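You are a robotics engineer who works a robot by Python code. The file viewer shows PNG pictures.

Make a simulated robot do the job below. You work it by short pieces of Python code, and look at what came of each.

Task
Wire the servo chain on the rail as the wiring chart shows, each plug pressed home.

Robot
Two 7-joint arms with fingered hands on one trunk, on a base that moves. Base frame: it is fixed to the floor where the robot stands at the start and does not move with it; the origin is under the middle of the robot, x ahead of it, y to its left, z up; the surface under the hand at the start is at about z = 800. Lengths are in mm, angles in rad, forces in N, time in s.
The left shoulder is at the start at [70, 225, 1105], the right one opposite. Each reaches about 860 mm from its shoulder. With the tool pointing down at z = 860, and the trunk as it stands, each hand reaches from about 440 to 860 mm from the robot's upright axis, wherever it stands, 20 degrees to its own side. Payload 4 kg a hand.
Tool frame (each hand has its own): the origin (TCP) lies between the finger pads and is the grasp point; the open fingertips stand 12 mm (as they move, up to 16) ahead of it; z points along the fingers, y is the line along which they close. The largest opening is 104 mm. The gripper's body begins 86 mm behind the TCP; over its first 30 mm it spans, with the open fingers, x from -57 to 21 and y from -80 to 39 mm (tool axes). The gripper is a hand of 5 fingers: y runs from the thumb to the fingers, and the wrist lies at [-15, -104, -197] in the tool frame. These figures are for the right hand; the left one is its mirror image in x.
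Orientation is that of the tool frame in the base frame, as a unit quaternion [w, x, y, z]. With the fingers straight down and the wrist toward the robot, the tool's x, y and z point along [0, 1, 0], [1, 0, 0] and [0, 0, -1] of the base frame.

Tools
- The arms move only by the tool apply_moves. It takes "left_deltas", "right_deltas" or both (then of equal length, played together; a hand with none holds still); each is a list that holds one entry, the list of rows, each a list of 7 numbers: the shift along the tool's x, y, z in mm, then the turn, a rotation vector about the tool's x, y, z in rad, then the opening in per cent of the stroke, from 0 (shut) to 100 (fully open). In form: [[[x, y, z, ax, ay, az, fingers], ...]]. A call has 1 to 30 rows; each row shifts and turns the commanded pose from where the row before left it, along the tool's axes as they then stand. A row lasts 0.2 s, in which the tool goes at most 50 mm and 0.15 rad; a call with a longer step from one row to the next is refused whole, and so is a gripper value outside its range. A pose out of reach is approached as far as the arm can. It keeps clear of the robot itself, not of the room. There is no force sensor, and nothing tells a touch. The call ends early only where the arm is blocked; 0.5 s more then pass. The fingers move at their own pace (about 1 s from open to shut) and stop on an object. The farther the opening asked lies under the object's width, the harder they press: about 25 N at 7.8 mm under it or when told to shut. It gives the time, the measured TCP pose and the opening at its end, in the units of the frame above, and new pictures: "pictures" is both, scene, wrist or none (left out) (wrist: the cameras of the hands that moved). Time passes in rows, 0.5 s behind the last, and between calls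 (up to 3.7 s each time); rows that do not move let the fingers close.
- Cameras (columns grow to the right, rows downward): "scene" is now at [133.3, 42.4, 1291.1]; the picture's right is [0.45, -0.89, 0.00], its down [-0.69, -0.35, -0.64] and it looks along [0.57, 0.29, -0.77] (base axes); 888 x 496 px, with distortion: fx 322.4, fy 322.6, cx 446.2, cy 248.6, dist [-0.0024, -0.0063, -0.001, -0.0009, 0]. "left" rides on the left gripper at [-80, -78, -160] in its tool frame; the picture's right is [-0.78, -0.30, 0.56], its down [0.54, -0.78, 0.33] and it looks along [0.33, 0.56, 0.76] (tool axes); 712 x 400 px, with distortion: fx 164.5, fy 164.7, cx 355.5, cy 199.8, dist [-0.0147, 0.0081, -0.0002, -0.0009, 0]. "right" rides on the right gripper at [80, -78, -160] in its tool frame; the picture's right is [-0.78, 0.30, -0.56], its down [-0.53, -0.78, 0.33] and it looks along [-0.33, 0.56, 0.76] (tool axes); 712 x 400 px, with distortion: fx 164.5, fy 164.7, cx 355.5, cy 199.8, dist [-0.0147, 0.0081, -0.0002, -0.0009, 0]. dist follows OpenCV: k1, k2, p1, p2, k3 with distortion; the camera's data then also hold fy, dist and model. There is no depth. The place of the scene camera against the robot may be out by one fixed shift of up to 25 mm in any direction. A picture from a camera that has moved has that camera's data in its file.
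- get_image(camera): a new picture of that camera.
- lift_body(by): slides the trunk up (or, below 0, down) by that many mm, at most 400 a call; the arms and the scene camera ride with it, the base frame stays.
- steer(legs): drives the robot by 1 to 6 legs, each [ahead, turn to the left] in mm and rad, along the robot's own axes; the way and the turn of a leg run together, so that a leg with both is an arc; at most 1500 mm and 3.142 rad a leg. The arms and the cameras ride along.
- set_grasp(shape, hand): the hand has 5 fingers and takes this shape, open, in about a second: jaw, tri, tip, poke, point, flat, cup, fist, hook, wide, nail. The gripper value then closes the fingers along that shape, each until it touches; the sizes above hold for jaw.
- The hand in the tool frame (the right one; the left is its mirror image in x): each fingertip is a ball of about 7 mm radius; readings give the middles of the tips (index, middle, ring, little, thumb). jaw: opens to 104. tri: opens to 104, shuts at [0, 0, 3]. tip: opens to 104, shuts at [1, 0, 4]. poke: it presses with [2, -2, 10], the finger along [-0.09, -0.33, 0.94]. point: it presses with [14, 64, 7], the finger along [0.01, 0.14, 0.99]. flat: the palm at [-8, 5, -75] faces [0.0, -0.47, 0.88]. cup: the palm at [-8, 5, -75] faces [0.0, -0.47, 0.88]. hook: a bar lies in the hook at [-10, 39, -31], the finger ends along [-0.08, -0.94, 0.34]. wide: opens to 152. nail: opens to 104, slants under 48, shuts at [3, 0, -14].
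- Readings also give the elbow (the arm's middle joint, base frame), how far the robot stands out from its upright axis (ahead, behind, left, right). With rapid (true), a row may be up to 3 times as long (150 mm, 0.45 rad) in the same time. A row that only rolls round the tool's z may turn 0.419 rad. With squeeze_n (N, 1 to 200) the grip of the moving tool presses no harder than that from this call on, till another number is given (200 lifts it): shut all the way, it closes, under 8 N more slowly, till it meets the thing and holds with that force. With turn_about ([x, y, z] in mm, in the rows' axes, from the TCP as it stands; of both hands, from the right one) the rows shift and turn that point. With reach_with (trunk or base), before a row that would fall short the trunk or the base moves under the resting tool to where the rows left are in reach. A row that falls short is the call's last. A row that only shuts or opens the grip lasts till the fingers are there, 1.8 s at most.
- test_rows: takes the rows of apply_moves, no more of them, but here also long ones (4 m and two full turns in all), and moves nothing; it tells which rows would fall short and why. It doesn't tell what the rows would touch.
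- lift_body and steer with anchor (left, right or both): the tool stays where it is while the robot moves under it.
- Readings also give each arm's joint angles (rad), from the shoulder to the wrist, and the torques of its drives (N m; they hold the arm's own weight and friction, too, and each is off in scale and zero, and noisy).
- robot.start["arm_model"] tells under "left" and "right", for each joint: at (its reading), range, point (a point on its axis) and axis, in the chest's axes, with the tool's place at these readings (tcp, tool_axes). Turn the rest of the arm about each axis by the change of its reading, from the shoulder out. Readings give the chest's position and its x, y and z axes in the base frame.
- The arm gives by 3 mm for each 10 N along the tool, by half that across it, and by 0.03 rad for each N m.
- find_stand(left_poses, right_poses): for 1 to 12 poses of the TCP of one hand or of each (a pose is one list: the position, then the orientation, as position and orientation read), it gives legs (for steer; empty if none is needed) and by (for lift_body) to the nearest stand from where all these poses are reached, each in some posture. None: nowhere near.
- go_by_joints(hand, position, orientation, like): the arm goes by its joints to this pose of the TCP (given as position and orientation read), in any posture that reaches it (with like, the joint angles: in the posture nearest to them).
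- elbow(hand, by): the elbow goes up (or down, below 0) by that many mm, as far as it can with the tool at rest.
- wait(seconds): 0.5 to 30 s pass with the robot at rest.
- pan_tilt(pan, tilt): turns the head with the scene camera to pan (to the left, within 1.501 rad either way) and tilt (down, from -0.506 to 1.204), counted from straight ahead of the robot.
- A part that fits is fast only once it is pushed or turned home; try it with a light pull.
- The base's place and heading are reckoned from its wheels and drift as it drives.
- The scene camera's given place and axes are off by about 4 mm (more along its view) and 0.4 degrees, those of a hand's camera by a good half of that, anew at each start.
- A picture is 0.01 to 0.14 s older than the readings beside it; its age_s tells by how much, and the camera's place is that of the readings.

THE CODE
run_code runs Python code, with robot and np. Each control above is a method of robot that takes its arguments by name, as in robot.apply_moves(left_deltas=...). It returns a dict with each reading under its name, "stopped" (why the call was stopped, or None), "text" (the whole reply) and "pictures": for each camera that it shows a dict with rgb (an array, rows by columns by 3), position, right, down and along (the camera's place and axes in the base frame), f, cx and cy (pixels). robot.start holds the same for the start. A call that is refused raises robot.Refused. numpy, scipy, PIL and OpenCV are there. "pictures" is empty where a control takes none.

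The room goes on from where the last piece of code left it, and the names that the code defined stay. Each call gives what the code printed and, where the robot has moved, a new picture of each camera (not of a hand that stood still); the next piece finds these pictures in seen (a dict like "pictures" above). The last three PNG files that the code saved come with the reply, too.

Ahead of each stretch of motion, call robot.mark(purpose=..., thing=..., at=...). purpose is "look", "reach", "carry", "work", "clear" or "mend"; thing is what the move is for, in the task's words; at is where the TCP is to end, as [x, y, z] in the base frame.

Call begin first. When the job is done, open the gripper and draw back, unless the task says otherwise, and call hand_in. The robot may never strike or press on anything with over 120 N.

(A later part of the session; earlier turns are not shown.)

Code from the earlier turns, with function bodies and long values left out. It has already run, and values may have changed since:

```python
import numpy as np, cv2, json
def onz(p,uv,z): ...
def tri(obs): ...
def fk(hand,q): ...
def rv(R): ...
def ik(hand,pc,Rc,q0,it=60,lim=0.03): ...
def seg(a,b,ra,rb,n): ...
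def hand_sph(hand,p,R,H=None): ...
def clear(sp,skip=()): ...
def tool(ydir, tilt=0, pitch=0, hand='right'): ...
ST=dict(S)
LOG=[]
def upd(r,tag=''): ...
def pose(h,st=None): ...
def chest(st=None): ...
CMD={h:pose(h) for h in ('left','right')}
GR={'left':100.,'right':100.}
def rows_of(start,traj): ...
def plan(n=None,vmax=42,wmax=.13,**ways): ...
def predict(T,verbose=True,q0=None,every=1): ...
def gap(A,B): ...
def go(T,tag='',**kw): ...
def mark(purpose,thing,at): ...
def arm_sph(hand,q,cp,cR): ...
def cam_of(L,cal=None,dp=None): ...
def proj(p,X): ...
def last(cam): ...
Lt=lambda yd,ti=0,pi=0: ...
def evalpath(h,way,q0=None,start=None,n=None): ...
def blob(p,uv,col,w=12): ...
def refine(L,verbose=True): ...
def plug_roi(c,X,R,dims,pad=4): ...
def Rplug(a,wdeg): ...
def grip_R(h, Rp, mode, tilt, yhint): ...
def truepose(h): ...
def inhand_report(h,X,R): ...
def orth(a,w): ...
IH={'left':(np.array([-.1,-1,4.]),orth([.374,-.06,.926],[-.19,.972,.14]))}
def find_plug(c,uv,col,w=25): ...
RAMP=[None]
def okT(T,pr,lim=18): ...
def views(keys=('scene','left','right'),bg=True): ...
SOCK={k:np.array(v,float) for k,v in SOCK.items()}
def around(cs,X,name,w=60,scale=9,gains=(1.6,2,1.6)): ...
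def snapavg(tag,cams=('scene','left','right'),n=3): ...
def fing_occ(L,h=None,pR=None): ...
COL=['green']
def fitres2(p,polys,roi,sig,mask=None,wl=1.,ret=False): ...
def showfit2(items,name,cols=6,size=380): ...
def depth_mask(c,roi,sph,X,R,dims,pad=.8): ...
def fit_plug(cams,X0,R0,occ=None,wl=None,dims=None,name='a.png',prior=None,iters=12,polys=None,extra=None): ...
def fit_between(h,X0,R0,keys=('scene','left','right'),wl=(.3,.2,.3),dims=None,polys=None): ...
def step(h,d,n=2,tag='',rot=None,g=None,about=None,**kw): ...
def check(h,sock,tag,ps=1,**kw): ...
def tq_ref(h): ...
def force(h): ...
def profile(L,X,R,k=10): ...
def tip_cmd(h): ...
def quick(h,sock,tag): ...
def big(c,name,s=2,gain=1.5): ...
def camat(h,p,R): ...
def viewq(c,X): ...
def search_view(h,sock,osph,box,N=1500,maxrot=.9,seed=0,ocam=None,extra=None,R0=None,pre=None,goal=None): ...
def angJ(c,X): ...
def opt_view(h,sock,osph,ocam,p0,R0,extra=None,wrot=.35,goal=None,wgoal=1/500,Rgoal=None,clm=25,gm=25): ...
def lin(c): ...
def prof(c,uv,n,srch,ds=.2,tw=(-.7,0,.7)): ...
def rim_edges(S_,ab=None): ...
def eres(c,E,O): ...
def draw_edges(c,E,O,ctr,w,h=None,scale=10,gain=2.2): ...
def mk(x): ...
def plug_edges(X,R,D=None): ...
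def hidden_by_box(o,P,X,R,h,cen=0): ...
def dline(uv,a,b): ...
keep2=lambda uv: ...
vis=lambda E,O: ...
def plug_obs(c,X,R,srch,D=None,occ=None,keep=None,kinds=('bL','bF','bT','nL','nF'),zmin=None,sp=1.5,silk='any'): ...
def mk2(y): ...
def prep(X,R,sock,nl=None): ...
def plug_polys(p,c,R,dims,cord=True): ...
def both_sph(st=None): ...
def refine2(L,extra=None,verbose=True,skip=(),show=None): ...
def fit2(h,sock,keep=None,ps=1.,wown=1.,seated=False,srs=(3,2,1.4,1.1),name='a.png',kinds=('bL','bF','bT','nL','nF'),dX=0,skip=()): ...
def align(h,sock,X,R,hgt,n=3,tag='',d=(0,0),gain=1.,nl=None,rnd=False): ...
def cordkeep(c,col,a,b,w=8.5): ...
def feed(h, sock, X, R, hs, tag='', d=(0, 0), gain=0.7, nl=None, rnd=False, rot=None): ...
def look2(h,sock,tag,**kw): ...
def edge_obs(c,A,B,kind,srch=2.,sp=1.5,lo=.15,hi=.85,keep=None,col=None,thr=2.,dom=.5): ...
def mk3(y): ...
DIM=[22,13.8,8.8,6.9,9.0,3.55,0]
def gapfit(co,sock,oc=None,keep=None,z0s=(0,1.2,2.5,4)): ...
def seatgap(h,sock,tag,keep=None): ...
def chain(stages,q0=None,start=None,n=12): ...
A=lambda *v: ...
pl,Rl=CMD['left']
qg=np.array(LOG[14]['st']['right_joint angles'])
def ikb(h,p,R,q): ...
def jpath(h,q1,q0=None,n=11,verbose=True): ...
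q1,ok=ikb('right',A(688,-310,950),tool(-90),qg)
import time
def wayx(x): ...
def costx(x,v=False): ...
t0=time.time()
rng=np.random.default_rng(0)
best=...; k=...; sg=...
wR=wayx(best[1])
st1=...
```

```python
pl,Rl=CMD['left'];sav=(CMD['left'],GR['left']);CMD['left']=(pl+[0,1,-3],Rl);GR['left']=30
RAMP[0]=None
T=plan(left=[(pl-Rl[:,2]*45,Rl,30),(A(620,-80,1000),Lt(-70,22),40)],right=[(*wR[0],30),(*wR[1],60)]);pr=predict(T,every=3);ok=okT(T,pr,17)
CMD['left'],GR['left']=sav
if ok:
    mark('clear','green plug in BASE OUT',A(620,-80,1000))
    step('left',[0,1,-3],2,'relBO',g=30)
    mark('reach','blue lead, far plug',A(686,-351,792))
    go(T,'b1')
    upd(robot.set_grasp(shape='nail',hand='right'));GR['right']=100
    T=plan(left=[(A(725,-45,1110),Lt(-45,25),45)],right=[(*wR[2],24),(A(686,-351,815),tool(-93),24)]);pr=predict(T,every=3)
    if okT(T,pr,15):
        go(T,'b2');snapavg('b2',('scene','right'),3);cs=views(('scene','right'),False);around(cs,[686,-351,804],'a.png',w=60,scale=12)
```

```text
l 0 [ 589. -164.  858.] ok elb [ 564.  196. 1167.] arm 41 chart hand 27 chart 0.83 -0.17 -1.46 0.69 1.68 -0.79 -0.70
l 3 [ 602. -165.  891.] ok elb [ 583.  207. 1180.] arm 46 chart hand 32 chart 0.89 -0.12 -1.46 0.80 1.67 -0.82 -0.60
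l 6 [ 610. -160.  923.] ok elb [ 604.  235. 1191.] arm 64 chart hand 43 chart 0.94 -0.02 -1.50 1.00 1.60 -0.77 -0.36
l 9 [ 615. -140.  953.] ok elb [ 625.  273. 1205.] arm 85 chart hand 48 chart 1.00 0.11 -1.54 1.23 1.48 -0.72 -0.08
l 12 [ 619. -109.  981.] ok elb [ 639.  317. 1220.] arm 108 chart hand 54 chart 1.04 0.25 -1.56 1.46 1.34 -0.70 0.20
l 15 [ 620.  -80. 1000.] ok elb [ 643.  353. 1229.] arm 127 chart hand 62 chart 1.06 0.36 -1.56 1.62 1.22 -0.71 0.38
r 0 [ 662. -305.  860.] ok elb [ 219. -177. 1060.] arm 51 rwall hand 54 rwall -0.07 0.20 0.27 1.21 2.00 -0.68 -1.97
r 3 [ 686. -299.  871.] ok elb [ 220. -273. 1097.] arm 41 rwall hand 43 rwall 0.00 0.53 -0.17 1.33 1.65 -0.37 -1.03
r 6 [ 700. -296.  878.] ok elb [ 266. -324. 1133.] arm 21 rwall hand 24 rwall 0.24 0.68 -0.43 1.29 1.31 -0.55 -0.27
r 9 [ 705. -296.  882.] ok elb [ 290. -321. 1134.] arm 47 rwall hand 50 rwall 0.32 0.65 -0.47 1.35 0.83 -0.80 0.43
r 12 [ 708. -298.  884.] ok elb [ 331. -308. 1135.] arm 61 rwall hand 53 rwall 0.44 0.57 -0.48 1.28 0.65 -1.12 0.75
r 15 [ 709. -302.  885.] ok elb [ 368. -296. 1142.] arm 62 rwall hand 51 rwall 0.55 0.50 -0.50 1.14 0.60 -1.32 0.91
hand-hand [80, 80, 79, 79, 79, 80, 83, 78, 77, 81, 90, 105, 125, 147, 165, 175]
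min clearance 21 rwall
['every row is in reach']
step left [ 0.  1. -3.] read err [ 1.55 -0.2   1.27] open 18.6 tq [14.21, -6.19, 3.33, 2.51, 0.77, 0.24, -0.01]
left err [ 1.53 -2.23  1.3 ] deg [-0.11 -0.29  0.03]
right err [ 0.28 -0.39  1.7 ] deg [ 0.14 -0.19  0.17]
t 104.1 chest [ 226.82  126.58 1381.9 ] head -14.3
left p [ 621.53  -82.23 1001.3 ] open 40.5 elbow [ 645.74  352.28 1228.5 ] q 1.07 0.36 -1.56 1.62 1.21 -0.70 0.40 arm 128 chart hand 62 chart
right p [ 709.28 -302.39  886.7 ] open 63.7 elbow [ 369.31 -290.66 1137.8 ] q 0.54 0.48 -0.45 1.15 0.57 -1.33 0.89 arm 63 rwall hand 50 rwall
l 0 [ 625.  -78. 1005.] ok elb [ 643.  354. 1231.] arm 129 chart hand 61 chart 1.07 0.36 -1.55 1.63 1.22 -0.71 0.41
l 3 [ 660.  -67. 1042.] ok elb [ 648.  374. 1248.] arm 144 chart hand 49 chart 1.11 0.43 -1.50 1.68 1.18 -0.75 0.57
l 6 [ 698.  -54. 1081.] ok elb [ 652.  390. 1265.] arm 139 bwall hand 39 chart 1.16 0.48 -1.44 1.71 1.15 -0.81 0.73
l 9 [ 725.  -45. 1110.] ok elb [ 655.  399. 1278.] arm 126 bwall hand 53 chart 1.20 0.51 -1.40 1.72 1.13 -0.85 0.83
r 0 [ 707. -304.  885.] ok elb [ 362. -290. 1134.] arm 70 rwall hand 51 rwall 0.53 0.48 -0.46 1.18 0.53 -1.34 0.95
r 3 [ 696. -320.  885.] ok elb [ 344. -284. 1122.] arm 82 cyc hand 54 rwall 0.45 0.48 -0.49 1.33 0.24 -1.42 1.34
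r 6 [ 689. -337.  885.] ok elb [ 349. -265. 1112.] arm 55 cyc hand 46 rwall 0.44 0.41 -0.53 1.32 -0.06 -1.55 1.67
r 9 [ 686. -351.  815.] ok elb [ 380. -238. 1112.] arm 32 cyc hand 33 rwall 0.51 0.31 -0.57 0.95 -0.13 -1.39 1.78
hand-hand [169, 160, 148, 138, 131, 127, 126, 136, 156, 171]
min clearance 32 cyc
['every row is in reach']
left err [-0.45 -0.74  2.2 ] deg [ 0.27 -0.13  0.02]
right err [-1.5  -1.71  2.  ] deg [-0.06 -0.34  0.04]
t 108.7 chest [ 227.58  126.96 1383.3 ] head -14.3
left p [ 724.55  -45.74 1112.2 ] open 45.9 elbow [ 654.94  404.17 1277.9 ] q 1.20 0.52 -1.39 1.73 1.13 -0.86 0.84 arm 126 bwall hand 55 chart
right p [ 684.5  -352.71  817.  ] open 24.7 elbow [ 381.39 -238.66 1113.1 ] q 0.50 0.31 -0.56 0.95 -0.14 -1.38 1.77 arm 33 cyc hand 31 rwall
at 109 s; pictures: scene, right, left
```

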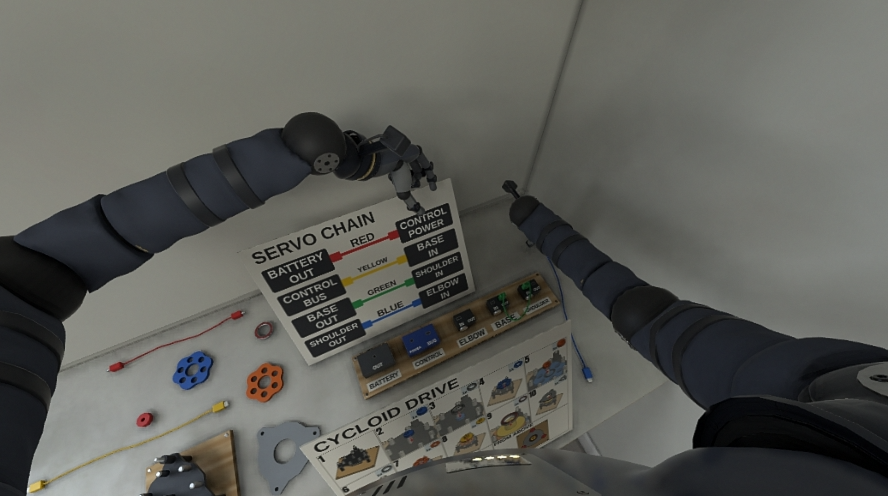

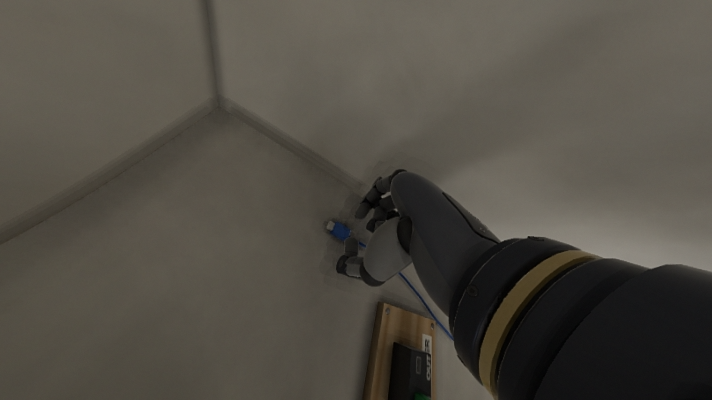

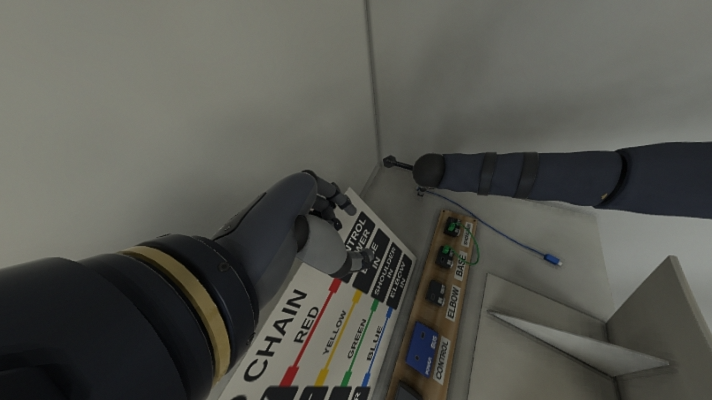

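```python
def fit_table(h,X0,hd,dims=None,polys=None,zc=804.4):
    c=refine(last(h));oc=fing_occ(last(h),h,truepose(h));X0=onz(c,find_plug(c,proj(c,[*X0[:2],zc]),COL[0],14),zc+1);X0[2]=zc
    a=np.radians(hd);R0=orth([np.cos(a),np.sin(a),0],[-np.sin(a),np.cos(a),0])
    X,R=fit_plug([c],X0,R0,occ=[oc],wl=[.5],dims=dims,polys=polys,prior=lambda X,R:np.r_[(X[2]-zc)/.1,R[2,0]/.01,R[2,1]/.01])
    print('heading %.1f'%np.degrees(np.arctan2(R[1,0],R[0,0])));inhand_report(h,X,R);print('true-cmd',truepose(h)[0]-CMD[h][0]);return X,R
Xb,Rb=fit_table('right',[686,-351],-3);print(ST['right_fingertips'])
```

```text
refine right no features
plug [693.07, -350.66, 804.39] axis [0.998, -0.065, -0.0] width [0.065, 0.998, -0.004] sd [0.09, 0.06, 0.06] [0.3, 0.3, 0.4] rms 2.25
heading -3.7
plug in tool [6.42, -3.05, 11.63] pinch mid [  1.8   -0.8  -14.15] pinch in plug frame [-4.76, -2.47, 25.74] axis in tool [1.0, 0.014, 0.006] width in tool [0.014, -1.0, 0.006]
true-cmd [ 0.43 -2.4   0.98]
[[1.4, 19.0, -13.3], [-8.5, -4.3, -47.5], [-25.3, -7.5, -55.8], [-36.9, -8.0, -62.1], [2.2, -20.6, -15.0]]
at 109 s; pictures: a.png
```

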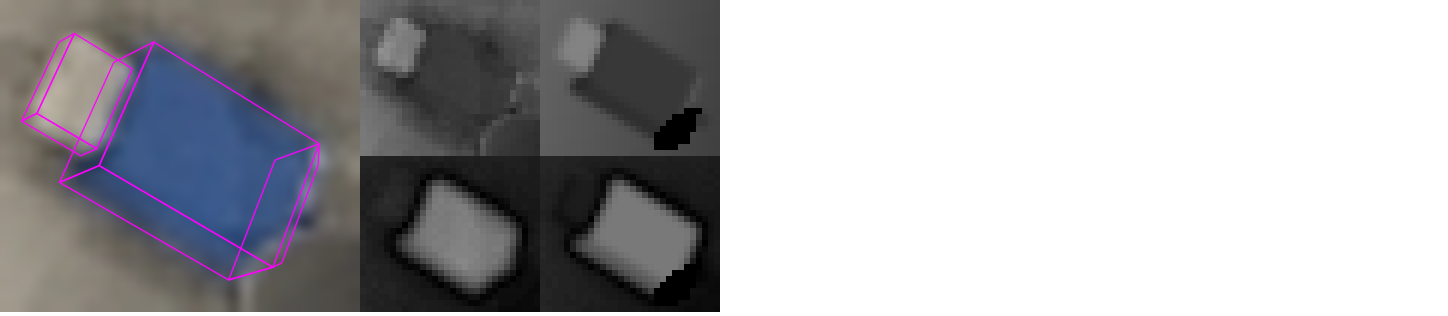

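```python
def pick(h,X,R,tag,zt=791.8,pitch=0,back=0.):
    pt,Rt=truepose(h);p0,R0=CMD[h];off=pt-p0;sx=2.2 if h=='right' else -2.2
    y=R[:,1]*np.sign(R[:,1]@R0[:,1]);Rg=tool(np.degrees(np.arctan2(y[1],y[0])),0,pitch,h)
    pg=np.r_[X[:2]-R[:2,0]*back,zt+14.5]-Rg@[sx,-.4,-14.5]-off
    tr=[(np.r_[pg[:2],pg[2]+dz],Rg,GR[h]) for dz in (13,5,1.5,0)]
    upd(robot.apply_moves(**{h+'_deltas':[rows_of(CMD[h],tr)]}),tag);CMD[h]=(pg,Rg);print('down',pose(h)[0],pg,ST[h+'_opening'])
    upd(robot.apply_moves(**{h+'_deltas':[[[0,0,0,0,0,0,0]]]},squeeze_n=5),tag);GR[h]=0;print('shut',ST[h+'_opening'],ST[h+'_fingertips'])
def lift(h,tag,n=4):
    step(h,[0,0,8*n],n,tag);print(ST[h+'_opening'],ST[h+'_fingertips'])
pick('right',Xb,Rb,'b3')
mark('carry','blue lead',A(705,-120,1425));lift('right','b4')
snapavg('b4',('right','left','scene'),2);around(views(bg=False),CMD['right'][0]+[0,0,14],'a.png')
```

```text
down [ 689.6  -349.31  793.2 ] [ 690.42 -348.52  790.82] 25.3
shut 11.2 [[3.0, 10.5, -13.3], [-9.2, -2.8, -47.6], [-24.4, -7.0, -54.8], [-36.9, -8.0, -62.1], [3.4, -15.0, -13.8]]
step right [ 0.  0. 32.] read err [-0.14 -2.58  2.08] open 9.6 tq [12.44, 2.89, 3.52, 5.17, -1.04, -0.02, -0.16]
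9.6 [[3.0, 10.5, -13.3], [-9.1, -3.6, -56.7], [-24.8, -6.3, -63.4], [-36.2, -6.4, -69.2], [2.7, -14.0, -15.3]]
at 112 s; pictures: scene, right, a.png
```

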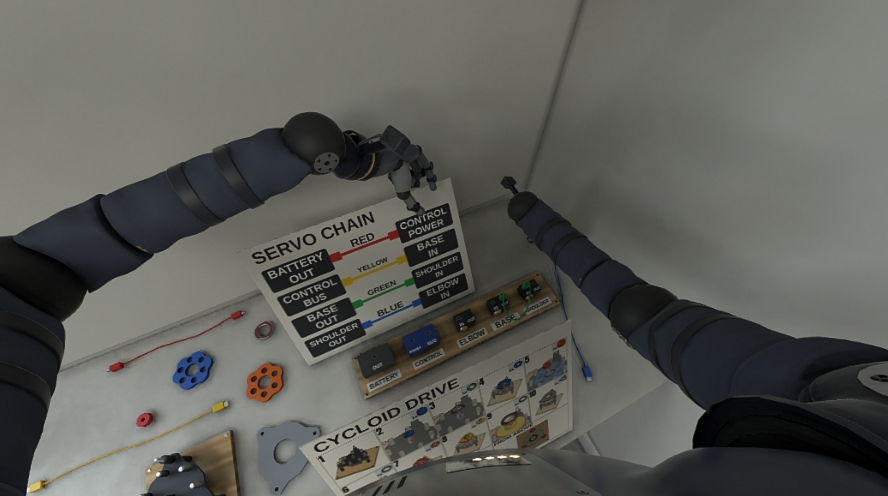

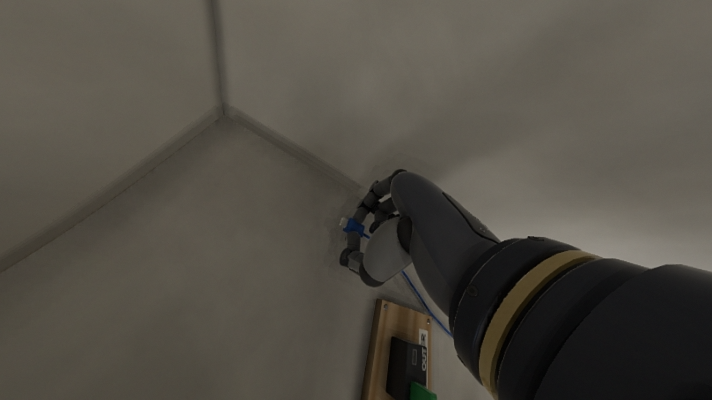

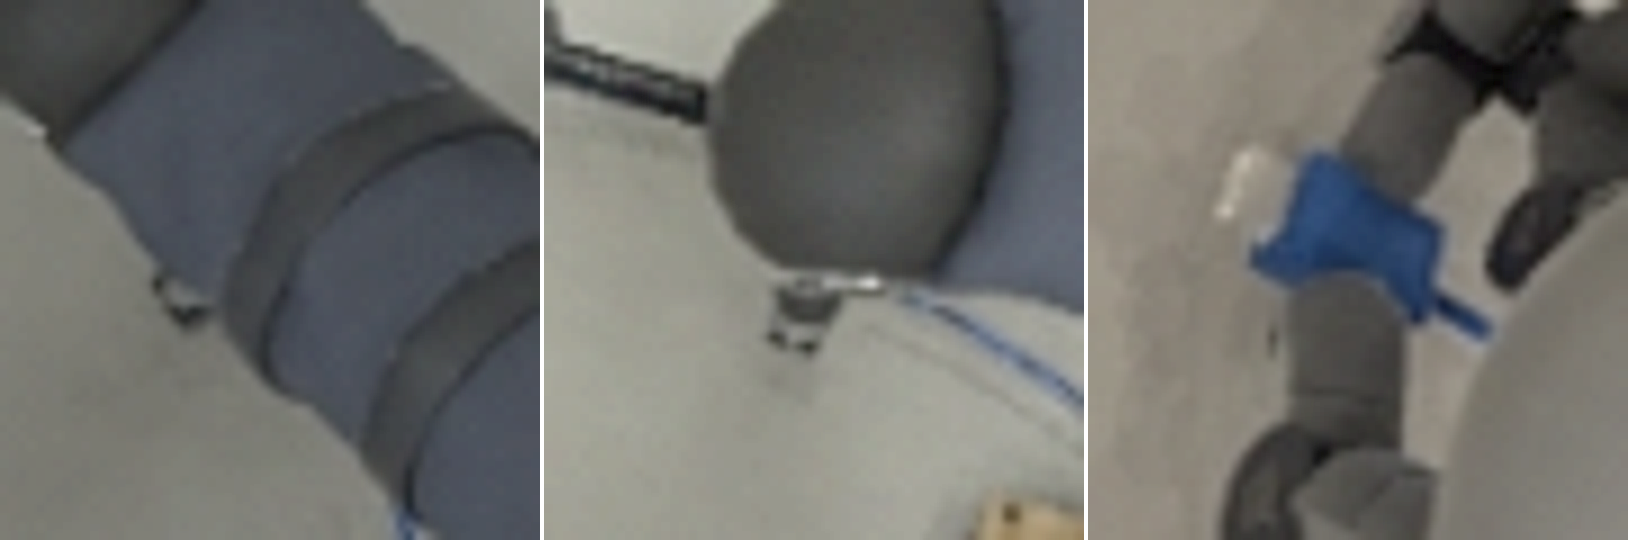

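```python
wayR=[(A(670,-342,920),tool(-90,3),0),(A(595,-315,1130),tool(-80,12),0),(A(610,-295,1270),tool(-72,27),0),(A(670,-205,1380),tool(-56,45),0),(A(705,-120,1425),tool(-45,55),0)]
RAMP[0]=5
T=plan(right=wayR,vmax=36);pr=predict(T,every=3);print(len(T['right']))
lsp=np.r_[arm_sph('left',ST['left_joint angles'],*chest())[6:],hand_sph('left',*pose('left'))]
print([int(gap(lsp,seg(p-[0,0,60],p-[25,25,360],3,10,12))) for p,R,g in T['right']])
if okT(T,pr,18):
    go(T,'b5');snapavg('b5',n=2);big(last('left')['p'],'a.png')
```

```text
r 0 [ 689. -348.  829.] ok elb [ 381. -238. 1114.] arm 35 cyc hand 36 rwall 0.50 0.31 -0.54 1.00 -0.14 -1.44 1.76
r 3 [ 678. -345.  887.] ok elb [ 349. -261. 1111.] arm 53 cyc hand 39 rwall 0.43 0.41 -0.51 1.32 -0.10 -1.60 1.70
r 6 [ 647. -336.  981.] ok elb [ 308. -295. 1119.] arm 85 rwall hand 48 rwall 0.34 0.54 -0.43 1.76 -0.03 -1.80 1.62
r 9 [ 606. -323. 1072.] ok elb [ 281. -322. 1134.] arm 58 rwall hand 61 rwall 0.28 0.66 -0.31 2.12 0.09 -1.98 1.56
r 12 [ 596. -311. 1167.] ok elb [ 281. -400. 1233.] arm -20 rwall hand 74 rwall 0.55 1.00 -0.47 2.32 0.53 -2.00 1.85
r 15 [ 609. -296. 1265.] ok elb [ 298. -411. 1263.] arm -31 rwall hand 87 rwall 0.72 1.02 -0.34 2.38 0.73 -2.00 1.83
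r 18 [ 643. -249. 1341.] ok elb [ 351. -399. 1270.] arm -19 rwall hand 121 rwall 0.92 0.89 -0.31 2.35 0.83 -1.96 1.78
r 21 [ 683. -177. 1398.] ok elb [ 414. -368. 1276.] arm 12 rwall hand 179 rwall 1.07 0.71 -0.36 2.29 0.82 -1.88 1.79
r 24 [ 703. -126. 1423.] ok elb [ 447. -344. 1277.] arm 36 rwall hand 161 bwall 1.12 0.59 -0.40 2.25 0.80 -1.81 1.80
r 25 [ 705. -120. 1425.] ok elb [ 450. -341. 1277.] arm 39 rwall hand 159 bwall 1.12 0.58 -0.40 2.25 0.80 -1.80 1.80
26
[439, 429, 414, 396, 374, 354, 336, 322, 310, 300, 291, 283, 277, 273, 269, 265, 255, 237, 213, 188, 163, 137, 115, 99, 87, 80]
min clearance -31 rwall
at 112 s; pictures: none, as the robot has not moved
```

```python
def ropt(cost,n,T_=40,sg=.6,seed=0,x0=None):
    x=np.zeros(n) if x0 is None else np.array(x0,float);best=(cost(x),x);rng=np.random.default_rng(seed);t0=time.time()
    while time.time()-t0<T_:
        s_=sg*(1-.85*(time.time()-t0)/T_);x=best[1]+rng.normal(size=n)*s_*(rng.random(n)<.45);c_=cost(x)
        if c_<best[0]: best=(c_,x)
    print('best %.2f'%best[0]);return best[1]
def wayx(x): return [(A(672,-342,920),tool(-88,6,2)),(A(630,-315,1130)+np.r_[x[0:2]*25,0],tool(-72+x[2]*15,25+x[3]*15,8+x[4]*15)),(A(650,-295,1270)+np.r_[x[5:7]*25,0],tool(-60+x[7]*15,42+x[8]*15,12+x[9]*15)),(A(705,-120,1425),tool(-45,55+x[10]*10,8+x[11]*10))]
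def costx(x,v=False):
    w=wayx(x);e=evalpath('right',[(p,R,0) for p,R in w],n=16)
    if e[0]==-99: return 100
    P=[CMD['right']]+w;Lr=sum(np.linalg.norm(rv(a[1]@b[1].T)) for a,b in zip(P,P[1:]))
    if v: print(e[:4],Lr,[p.round() for p,R in w],x)
    return max(0,35-e[0])*.1+max(0,.25-e[2])*8+Lr*.7+(w[1][0][0]-600)/100+max(0,w[1][0][1]+315)/10+max(0,w[2][0][1]+280)/10+.03*x@x
xb=ropt(costx,12,30);costx(xb,True)
```

```text
best 1.66
(np.float64(35.3617841700061), 'rwall', np.float64(0.209966388992334), array([ 1.  ,  0.48, -0.31,  2.3 ,  0.66, -1.8 ,  1.71])) 1.4954036857405721 [array([ 672., -342.,  920.]), array([ 611., -323., 1130.]), array([ 669., -286., 1270.]), array([ 705., -120., 1425.])] [-0.75 -0.3  -0.02  0.18 -1.01  0.76  0.35 -0.24  0.74 -1.56  0.36 -0.53]
at 112 s; pictures: none, as the robot has not moved
```

```python
wayR=[(p,R,0) for p,R in wayx(xb)]
T=plan(right=wayR,vmax=36);pr=predict(T,every=4);print(len(T['right']))
print([int(gap(lsp,seg(p-[0,0,60],p-[25,25,360],3,10,12))) for p,R,g in T['right']][-8:])
if okT(T,pr,22):
    go(T,'b5');snapavg('b5',n=1);big(last('left')['p'],'a.png')
```

```text
r 0 [ 689. -348.  829.] ok elb [ 380. -238. 1113.] arm 34 cyc hand 36 rwall 0.50 0.31 -0.54 1.01 -0.14 -1.43 1.76
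r 4 [ 672. -342.  921.] ok elb [ 323. -276. 1111.] arm 62 cyc hand 43 rwall 0.36 0.47 -0.50 1.52 -0.11 -1.62 1.69
r 8 [ 627. -332. 1051.] ok elb [ 248. -327. 1135.] arm 53 rwall hand 50 rwall 0.17 0.70 -0.22 2.08 0.20 -1.68 1.62
r 12 [ 623. -314. 1177.] ok elb [ 240. -345. 1153.] arm 35 rwall hand 59 rwall 0.16 0.76 0.10 2.30 0.56 -1.68 1.58
r 16 [ 675. -275. 1292.] ok elb [ 315. -343. 1162.] arm 37 rwall hand 90 rwall 0.46 0.68 0.09 2.28 0.70 -1.66 1.63
r 20 [ 700. -184. 1386.] ok elb [ 408. -336. 1213.] arm 44 rwall hand 166 bwall 0.84 0.58 -0.16 2.29 0.71 -1.75 1.67
r 24 [ 705. -120. 1425.] ok elb [ 456. -314. 1242.] arm 66 rwall hand 159 bwall 1.01 0.48 -0.30 2.29 0.67 -1.80 1.70
25
[201, 181, 158, 133, 112, 97, 86, 80]
min clearance 34 cyc
['every row is in reach']
right err [-2.55 -2.57  1.3 ] deg [ 0.06 -0.04  0.07]
t 117.6 chest [ 229.05  127.96 1382.2 ] head -14.3
right p [ 702.45 -122.57 1426.3 ] open 9.5 elbow [ 451.76 -315.84 1243.8 ] q 1.00 0.49 -0.30 2.31 0.68 -1.80 1.72 arm 63 rwall hand 162 bwall
at 120 s; pictures: scene, right, a.png
```

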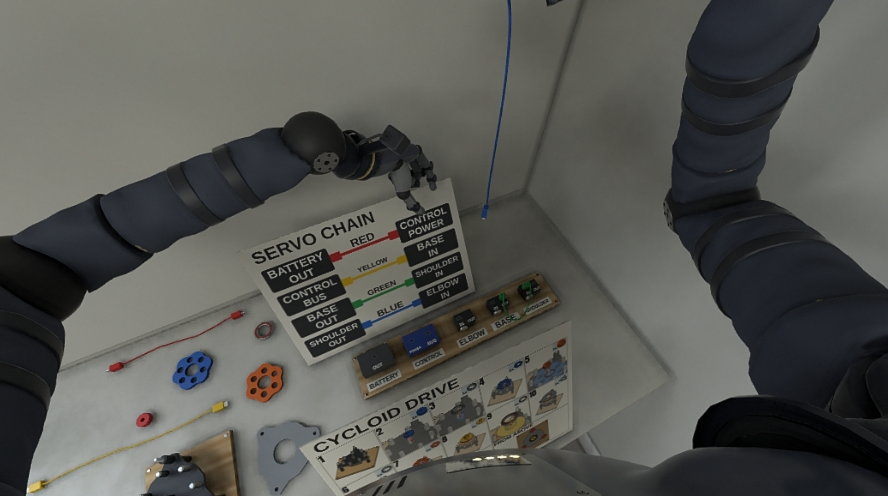

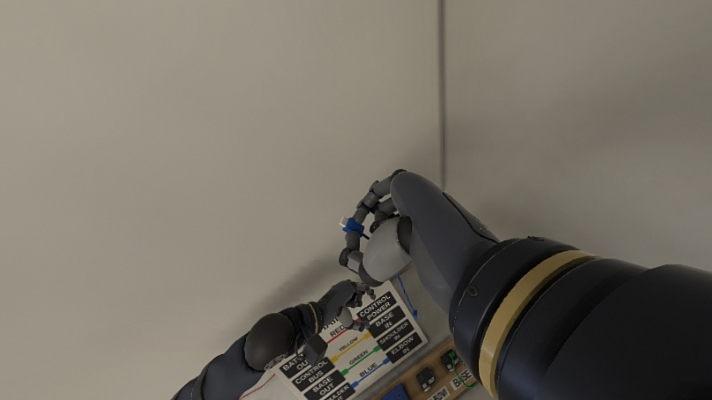

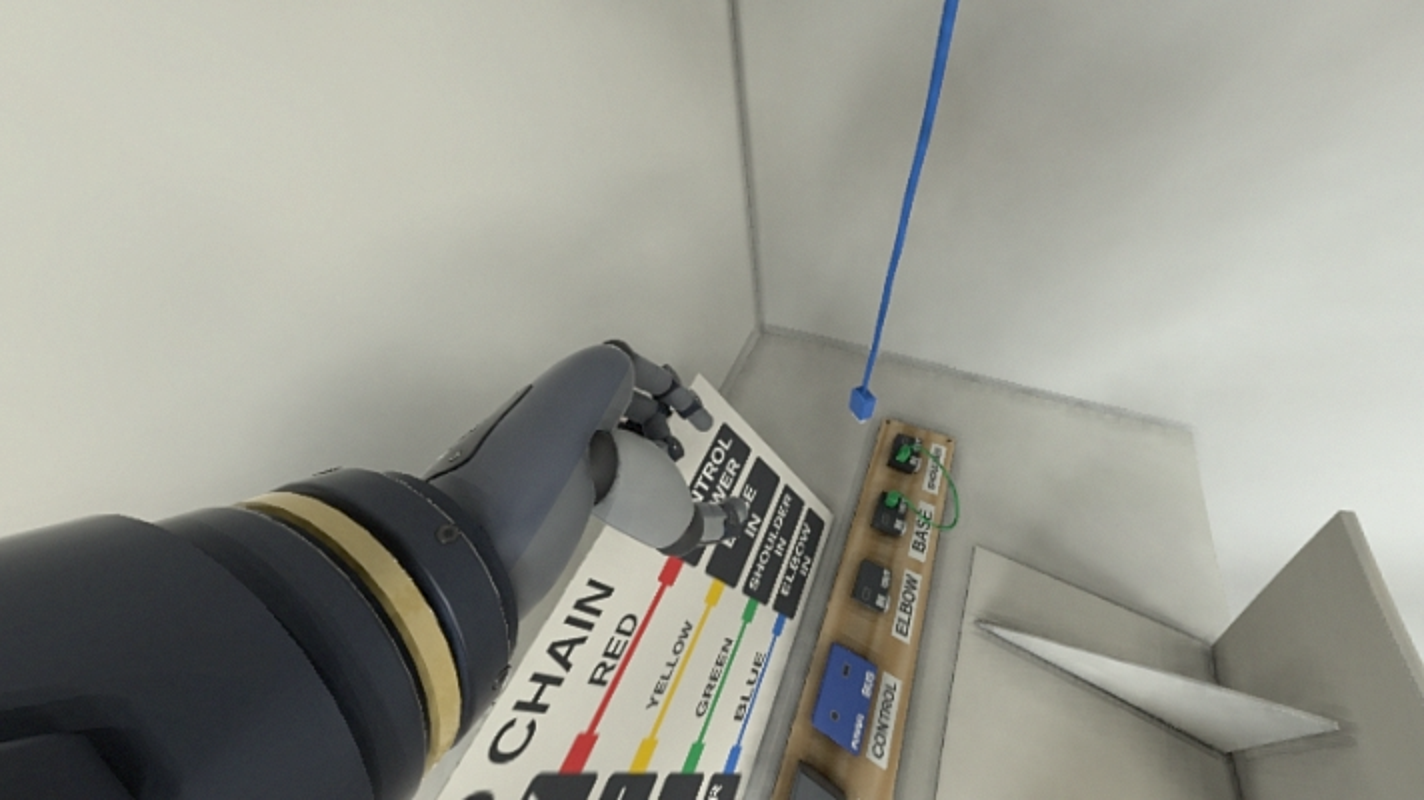

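```python
def hang_fit(uvs,wdegs=(-90,-45,0,45),keys=('scene','left','right'),dims=None,polys=None,occ=None,ax=(0,0,-1),wl=None):
    cs=views(keys,False);pts=[find_plug(c,uv,COL[0],9) for c,uv in zip(cs,uvs)];X,e=tri(list(zip(cs,pts)));print('tri',X,e,np.round(pts,1).tolist());best=None
    for wd in wdegs:
        Xf,Rf=fit_plug(cs,X,Rplug(ax,wd),occ=[occ]*len(cs),wl=wl or [.3]*len(cs),dims=dims,polys=polys,name=None,iters=6,prior=lambda X_,R:np.r_[(X_-X)/4,(R[:2,0]-np.array(ax)[:2])/.15])
        r=sum((fitres2(c,(polys or plug_polys)(c,Xf,Rf,dims or DIM),plug_roi(c,X,Rplug(ax,0),dims or DIM,4),.55,None if False else np.ones(plug_roi(c,X,Rplug(ax,0),dims or DIM,4)[:1:-1],bool),.3)**2).sum() for c in cs)
        print('   start',wd,'cost %.0f'%r,'width deg %.1f'%np.degrees(np.arctan2(Rf[1,1],Rf[0,1])))
        if best is None or r<best[0]: best=(r,Xf,Rf)
    _,X,R=best
    showfit2([(c,(polys or plug_polys)(c,X,R,dims or DIM),plug_roi(c,X,R,dims or DIM,3),.55,np.ones(plug_roi(c,X,R,dims or DIM,3)[:1:-1],bool)) for c in cs],'a.png');return X,R
print(blob(last('left')['p'],(431,202),'blue',9));snapavg('b5b',n=3);print(blob(last('left')['p'],(431,202),'blue',9),ST['clock'])
Xh,Rh=hang_fit([(485,213),(431,202)],keys=('scene','left'),wdegs=(-75,-30,15))
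```

```text
[430.82 200.77]
[423.51 195.14] 117.6
tri [ 672.56 -139.33 1087.68] [0.55 0.55] [[485.1, 207.6], [421.4, 191.9]]
plug [673.58, -141.21, 1087.49] axis [-0.037, 0.041, -0.998] width [0.675, -0.735, -0.055] sd [0.06, 0.14, 0.2] [0.7, 0.4, 0.6] rms 2.91
   start -75 cost 12525 width deg -47.4
plug [673.57, -141.2, 1087.36] axis [-0.032, 0.028, -0.999] width [0.678, -0.734, -0.042] sd [0.07, 0.15, 0.21] [0.7, 0.4, 0.6] rms 2.91
   start -30 cost 12614 width deg -47.2
plug [673.33, -143.01, 1084.09] axis [-0.126, 0.068, -0.99] width [0.967, 0.229, -0.108] sd [0.15, 0.19, 0.3] [1.6, 0.9, 0.7] rms 3.84
   start 15 cost 23806 width deg 13.3
at 122 s; pictures: a.png
```

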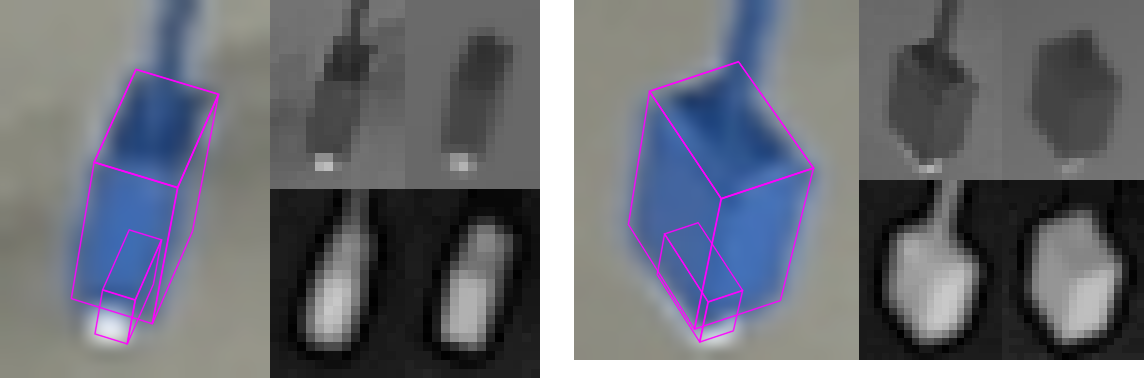

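```python
def track(X0,keys=('scene','left'),n=6,dts=(.5,.62,.75),w=22):
    cs=[cam_of(last(k)) for k in keys];out=[]
    for i in range(n):
        upd(robot.wait(seconds=dts[i%len(dts)]));obs=[]
        for k,c in zip(keys,cs):
            p=robot.get_image(camera=k)['pictures'][k];c=dict(c);c['rgb']=p['rgb'];obs.append((c,find_plug(c,proj(c,X0),COL[0],w)))
        X,e=tri(obs);out.append(X);print(ST['clock'],X,e)
    out=np.array(out);print('mean',out.mean(0),'ptp',np.ptp(out,axis=0));return out
upd(robot.wait(seconds=4));tr_=track(A(675,-145,1088),n=5)
```

```text
126.2 [ 674.87 -141.79 1088.39] [0.89 0.89]
126.8 [ 675.03 -141.92 1088.02] [0.91 0.91]
127.6 [ 675.11 -141.95 1088.08] [0.86 0.86]
128.1 [ 674.87 -141.69 1088.44] [0.86 0.86]
128.7 [ 675.09 -141.91 1088.02] [0.91 0.91]
mean [ 674.99 -141.85 1088.19] ptp [0.25 0.26 0.42]
at 129 s; pictures: scene
```

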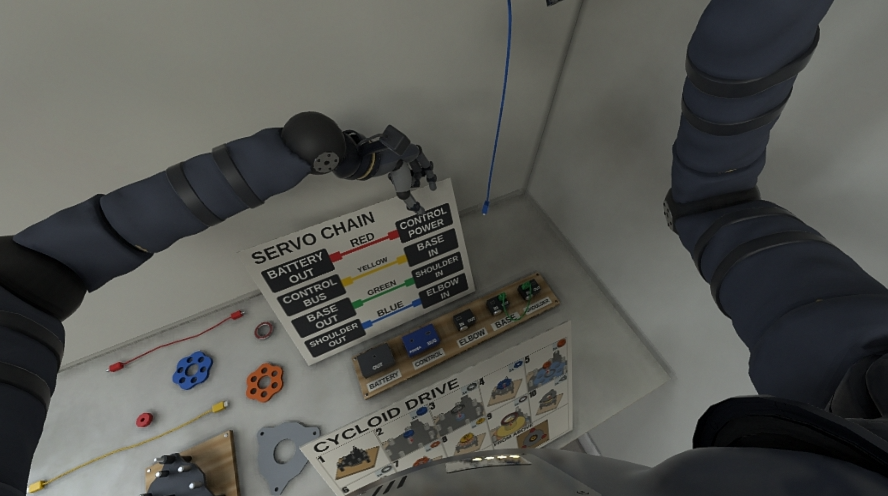

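```python
snapavg('b5c',n=3);cs=views(('scene','left'),False)
Xh,Rh=hang_fit([proj(c,tr_.mean(0)) for c in cs],keys=('scene','left'),wdegs=(-47,))
for ti in (20,24,28):
    R_=grip_R('left',orth([0,0,-1],[0,1,0]),'w',ti,-90);p_=SOCK['ELB_IN']+[0,0,13.5]-R_@[-1,-.5,3]
    q_,ok_=ikb('left',p_,R_,LOG[-1]['st']['left_joint angles']);print(ti,ok_,clear(hand_sph('left',p_,R_),('table','rail')),clear(arm_sph('left',q_,*chest())))
def grab_pose(h,X,R,mode,tilt,yhint,up=2.5):
    Rg=grip_R(h,R,mode,tilt,yhint);return X-R[:,0]*up-Rg@[-.9 if h=='left' else .6,-.6,3],Rg
pG,RG=grab_pose('left',Xh,Rh,'w',24,-47);off=truepose('left')[0]-CMD['left'][0];print('off',off)
x0=np.cross(RG[:,1],Rh[:,0]);RAMP[0]=3
T=plan(left=[(pG-off+x0*42+[0,0,4],RG,45),(pG-off,RG,40)],vmax=25);pr=predict(T,every=2)
if okT(T,pr):
    mark('reach','blue lead, hanging plug',pG);go(T,'b6');snapavg('b6',n=3)
    Xh,Rh,ih_=fit_between('left',Xh,Rh,keys=('scene','left'),wl=(.3,.3))
```

```text
tri [ 674.91 -141.79 1088.34] [0.87 0.87] [[485.2, 206.7], [420.3, 188.8]]
plug [675.15, -142.46, 1087.14] axis [-0.03, 0.021, -0.999] width [0.662, -0.748, -0.036] sd [0.07, 0.15, 0.21] [0.8, 0.4, 0.7] rms 2.89
   start -47 cost 13675 width deg -48.5
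20 True (np.float64(22.451765026833137), 'chart') (np.float64(50.69818919661465), 'chart')
24 True (np.float64(19.015157584674107), 'chart') (np.float64(36.71720586310107), 'chart')
28 True (np.float64(14.833397794182432), 'chart') (np.float64(22.684988029347586), 'chart')
off [-0.67 -0.    1.85]
l 0 [ 725.  -54. 1108.] ok elb [ 659.  393. 1276.] arm 124 bwall hand 50 chart 1.20 0.49 -1.39 1.71 1.13 -0.86 0.83
l 2 [ 718.  -92. 1098.] ok elb [ 663.  353. 1272.] arm 124 bwall hand 43 chart 1.20 0.37 -1.41 1.60 1.14 -0.87 0.80
l 4 [ 698. -128. 1092.] ok elb [ 663.  318. 1269.] arm 140 bwall hand 46 chart 1.20 0.26 -1.43 1.53 1.11 -0.88 0.84
l 6 [ 678. -142. 1090.] ok elb [ 661.  306. 1265.] arm 160 bwall hand 60 chart 1.20 0.22 -1.44 1.56 1.05 -0.89 0.91
min clearance 41 chart
['every row is in reach']
left err [ 1.78 -0.04  1.88] deg [ 0.15 -0.16  0.03]
t 130.6 chest [ 228.54  128.65 1383.4 ] head -14.3
left p [ 679.66 -141.69 1092.  ] open 40.8 elbow [ 659.26  305.67 1270.3 ] q 1.20 0.22 -1.45 1.55 1.05 -0.89 0.91 arm 160 bwall hand 60 chart
plug [677.6, -144.27, 1086.88] axis [-0.053, 0.085, -0.995] width [0.713, -0.694, -0.097] sd [0.25, 0.23, 0.62] [1.0, 0.6, 0.8] rms 3.14
plug in tool [-0.31, 1.68, 4.61] pinch mid [-0.1  -0.5   3.75] pinch in plug frame [-0.55, -2.17, -0.72] axis in tool [0.427, -0.061, 0.902] width in tool [0.092, 0.995, 0.024]
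at 131 s; pictures: scene, left, a.png
```

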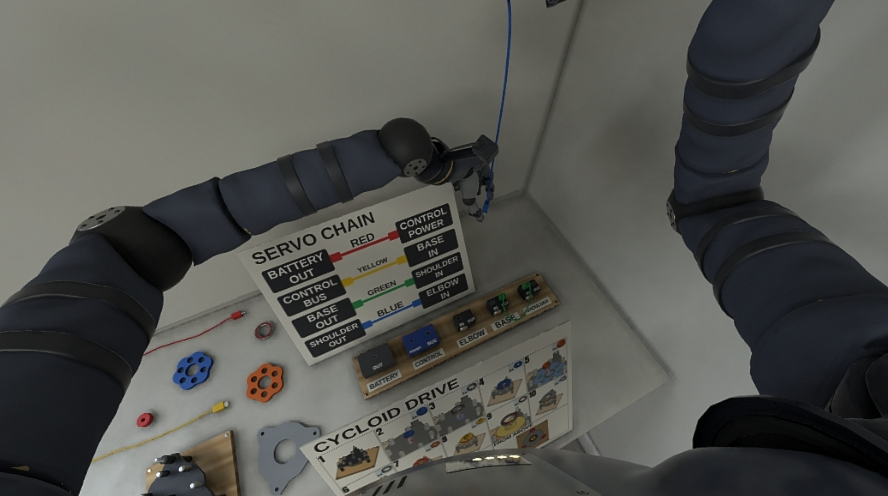

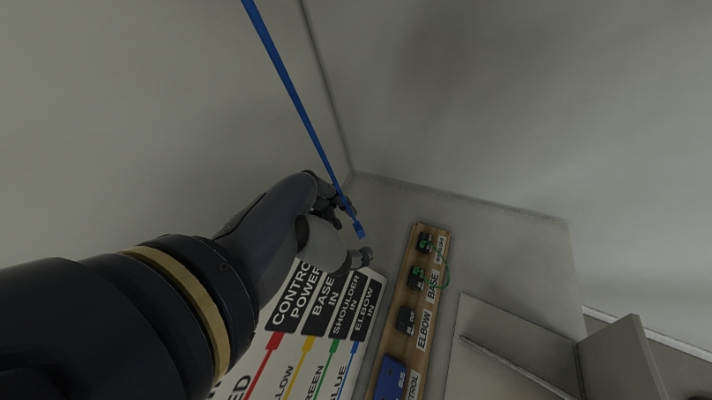

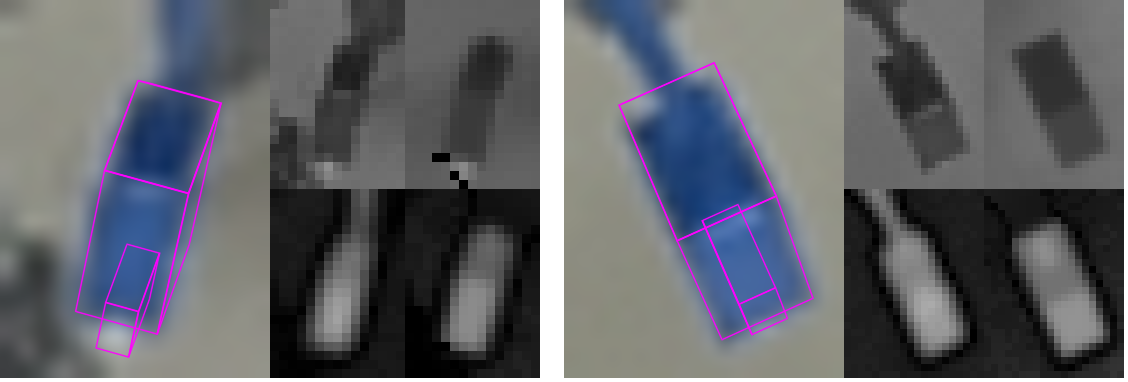

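```python
def shut(h,tag,n=20):
    upd(robot.apply_moves(**{h+'_deltas':[[[0,0,0,0,0,0,0]]]},squeeze_n=n),tag);GR[h]=0;print('shut',ST[h+'_opening'],ST[h+'_fingertips'])
shut('left','b7');snapavg('b7',n=3)
Xh,Rh,IH['left']=fit_between('left',A(676,-142.5,1087.1),Rh,keys=('scene','left'),wl=(.3,.3))
around(views(bg=False),Xh,'b.png',w=50,scale=10)
```

```text
shut 8.3 [[-2.0, 8.7, 3.1], [9.0, -4.0, -54.8], [25.1, -7.1, -60.5], [36.0, -7.5, -66.2], [0.2, -13.4, 2.1]]
plug [676.2, -141.88, 1087.37] axis [0.01, 0.141, -0.99] width [0.603, -0.791, -0.107] sd [0.36, 0.31, 0.87] [1.1, 0.9, 1.4] rms 2.86
plug in tool [-0.23, -1.45, 3.91] pinch mid [-0.9  -2.35  2.6 ] pinch in plug frame [-1.41, -0.99, 0.0] axis in tool [0.502, -0.062, 0.862] width in tool [-0.038, 0.995, 0.093]
at 133 s; pictures: scene, left, a.png, b.png
```

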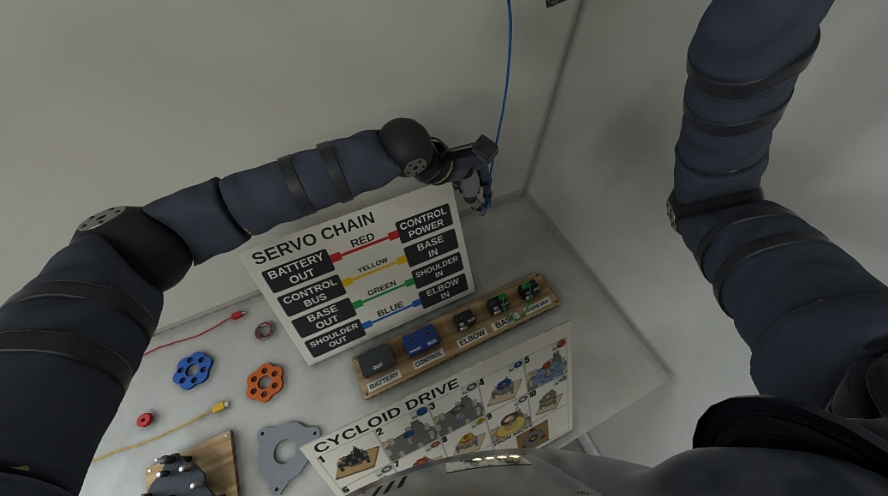

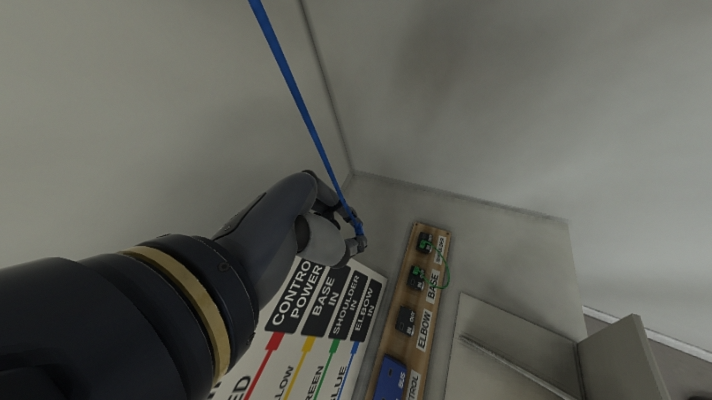

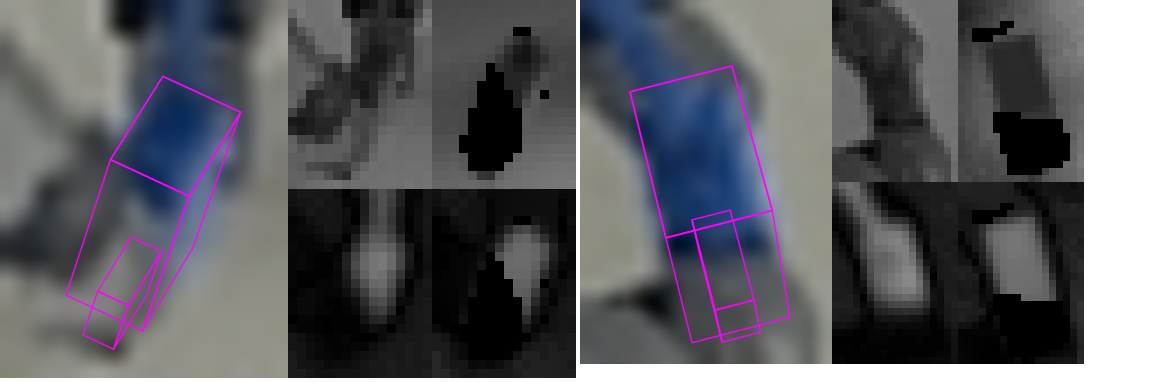

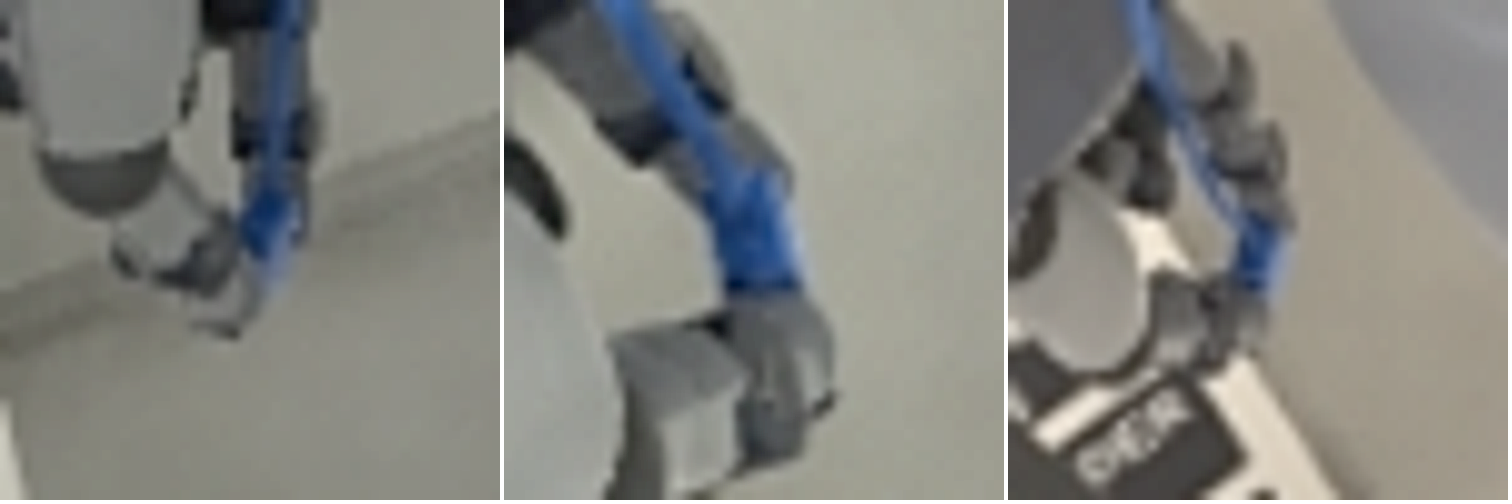

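```python
RAMP[0]=4
T=plan(left=[(A(705,-85,1190),Lt(-50,20),0),(A(715,-50,1345),Lt(-56,14,6),0)],right=[(A(685,-185,1400),tool(-38,60),0),(A(660,-200,1310),tool(-28,60),0)],vmax=32);pr=predict(T,every=3)
print([int(np.linalg.norm(a[0]-b[0])) for a,b in zip(T['left'],T['right'])])
if okT(T,pr,22):
    mark('carry','blue lead',A(715,-50,1345));go(T,'b8');snapavg('b8',n=1)
```

```text
l 0 [ 680. -137. 1096.] ok elb [ 662.  310. 1270.] arm 157 bwall hand 62 chart 1.21 0.24 -1.44 1.56 1.06 -0.89 0.90
l 3 [ 698. -101. 1154.] ok elb [ 672.  343. 1304.] arm 145 bwall hand 105 chart 1.31 0.34 -1.39 1.67 1.15 -0.98 0.86
l 6 [ 710.  -70. 1238.] ok elb [ 678.  368. 1349.] arm 142 bwall hand 106 bwall 1.44 0.42 -1.31 1.75 1.28 -1.08 0.78
l 9 [ 715.  -52. 1321.] ok elb [ 679.  377. 1392.] arm 144 bwall hand 104 bwall 1.58 0.45 -1.22 1.75 1.41 -1.17 0.68
l 11 [ 715.  -50. 1345.] ok elb [ 678.  376. 1404.] arm 145 bwall hand 105 bwall 1.62 0.45 -1.20 1.73 1.45 -1.20 0.66
r 0 [ 704. -126. 1425.] ok elb [ 447. -322. 1240.] arm 58 rwall hand 161 bwall 0.99 0.51 -0.28 2.31 0.71 -1.78 1.71
r 3 [ 692. -170. 1412.] ok elb [ 404. -342. 1219.] arm 38 rwall hand 153 rwall 0.85 0.61 -0.09 2.27 0.89 -1.66 1.56
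r 6 [ 677. -192. 1380.] ok elb [ 362. -345. 1189.] arm 35 rwall hand 110 rwall 0.66 0.65 0.08 2.25 1.04 -1.56 1.40
r 9 [ 664. -200. 1328.] ok elb [ 316. -330. 1152.] arm 50 rwall hand 86 rwall 0.43 0.63 0.19 2.25 1.14 -1.45 1.19
r 11 [ 660. -200. 1310.] ok elb [ 303. -323. 1141.] arm 57 rwall hand 81 rwall 0.37 0.62 0.22 2.24 1.16 -1.42 1.13
hand-hand [126, 118, 110, 108, 114, 125, 127, 122, 117, 123, 133, 137]
[329, 314, 293, 267, 242, 216, 190, 169, 157, 156, 160, 163]
min clearance 34 rwall
['every row is in reach']
left err [ 0.71 -0.66  0.1 ] deg [ 0.21  0.04 -0.18]
right err [-0.81 -2.12  0.5 ] deg [-0.04 -0.48  0.17]
t 135.6 chest [ 228.52  127.61 1385.8 ] head -14.3
left p [ 715.71  -50.66 1345.1 ] open 8.3 elbow [ 679.06  373.46 1404.8 ] q 1.60 0.44 -1.19 1.74 1.43 -1.21 0.66 arm 147 bwall hand 104 bwall
right p [ 659.19 -202.12 1310.5 ] open 9.5 elbow [ 300.68 -320.92 1141.4 ] q 0.36 0.61 0.22 2.24 1.15 -1.41 1.11 arm 58 rwall hand 78 rwall
at 136 s; pictures: scene, right, left
```

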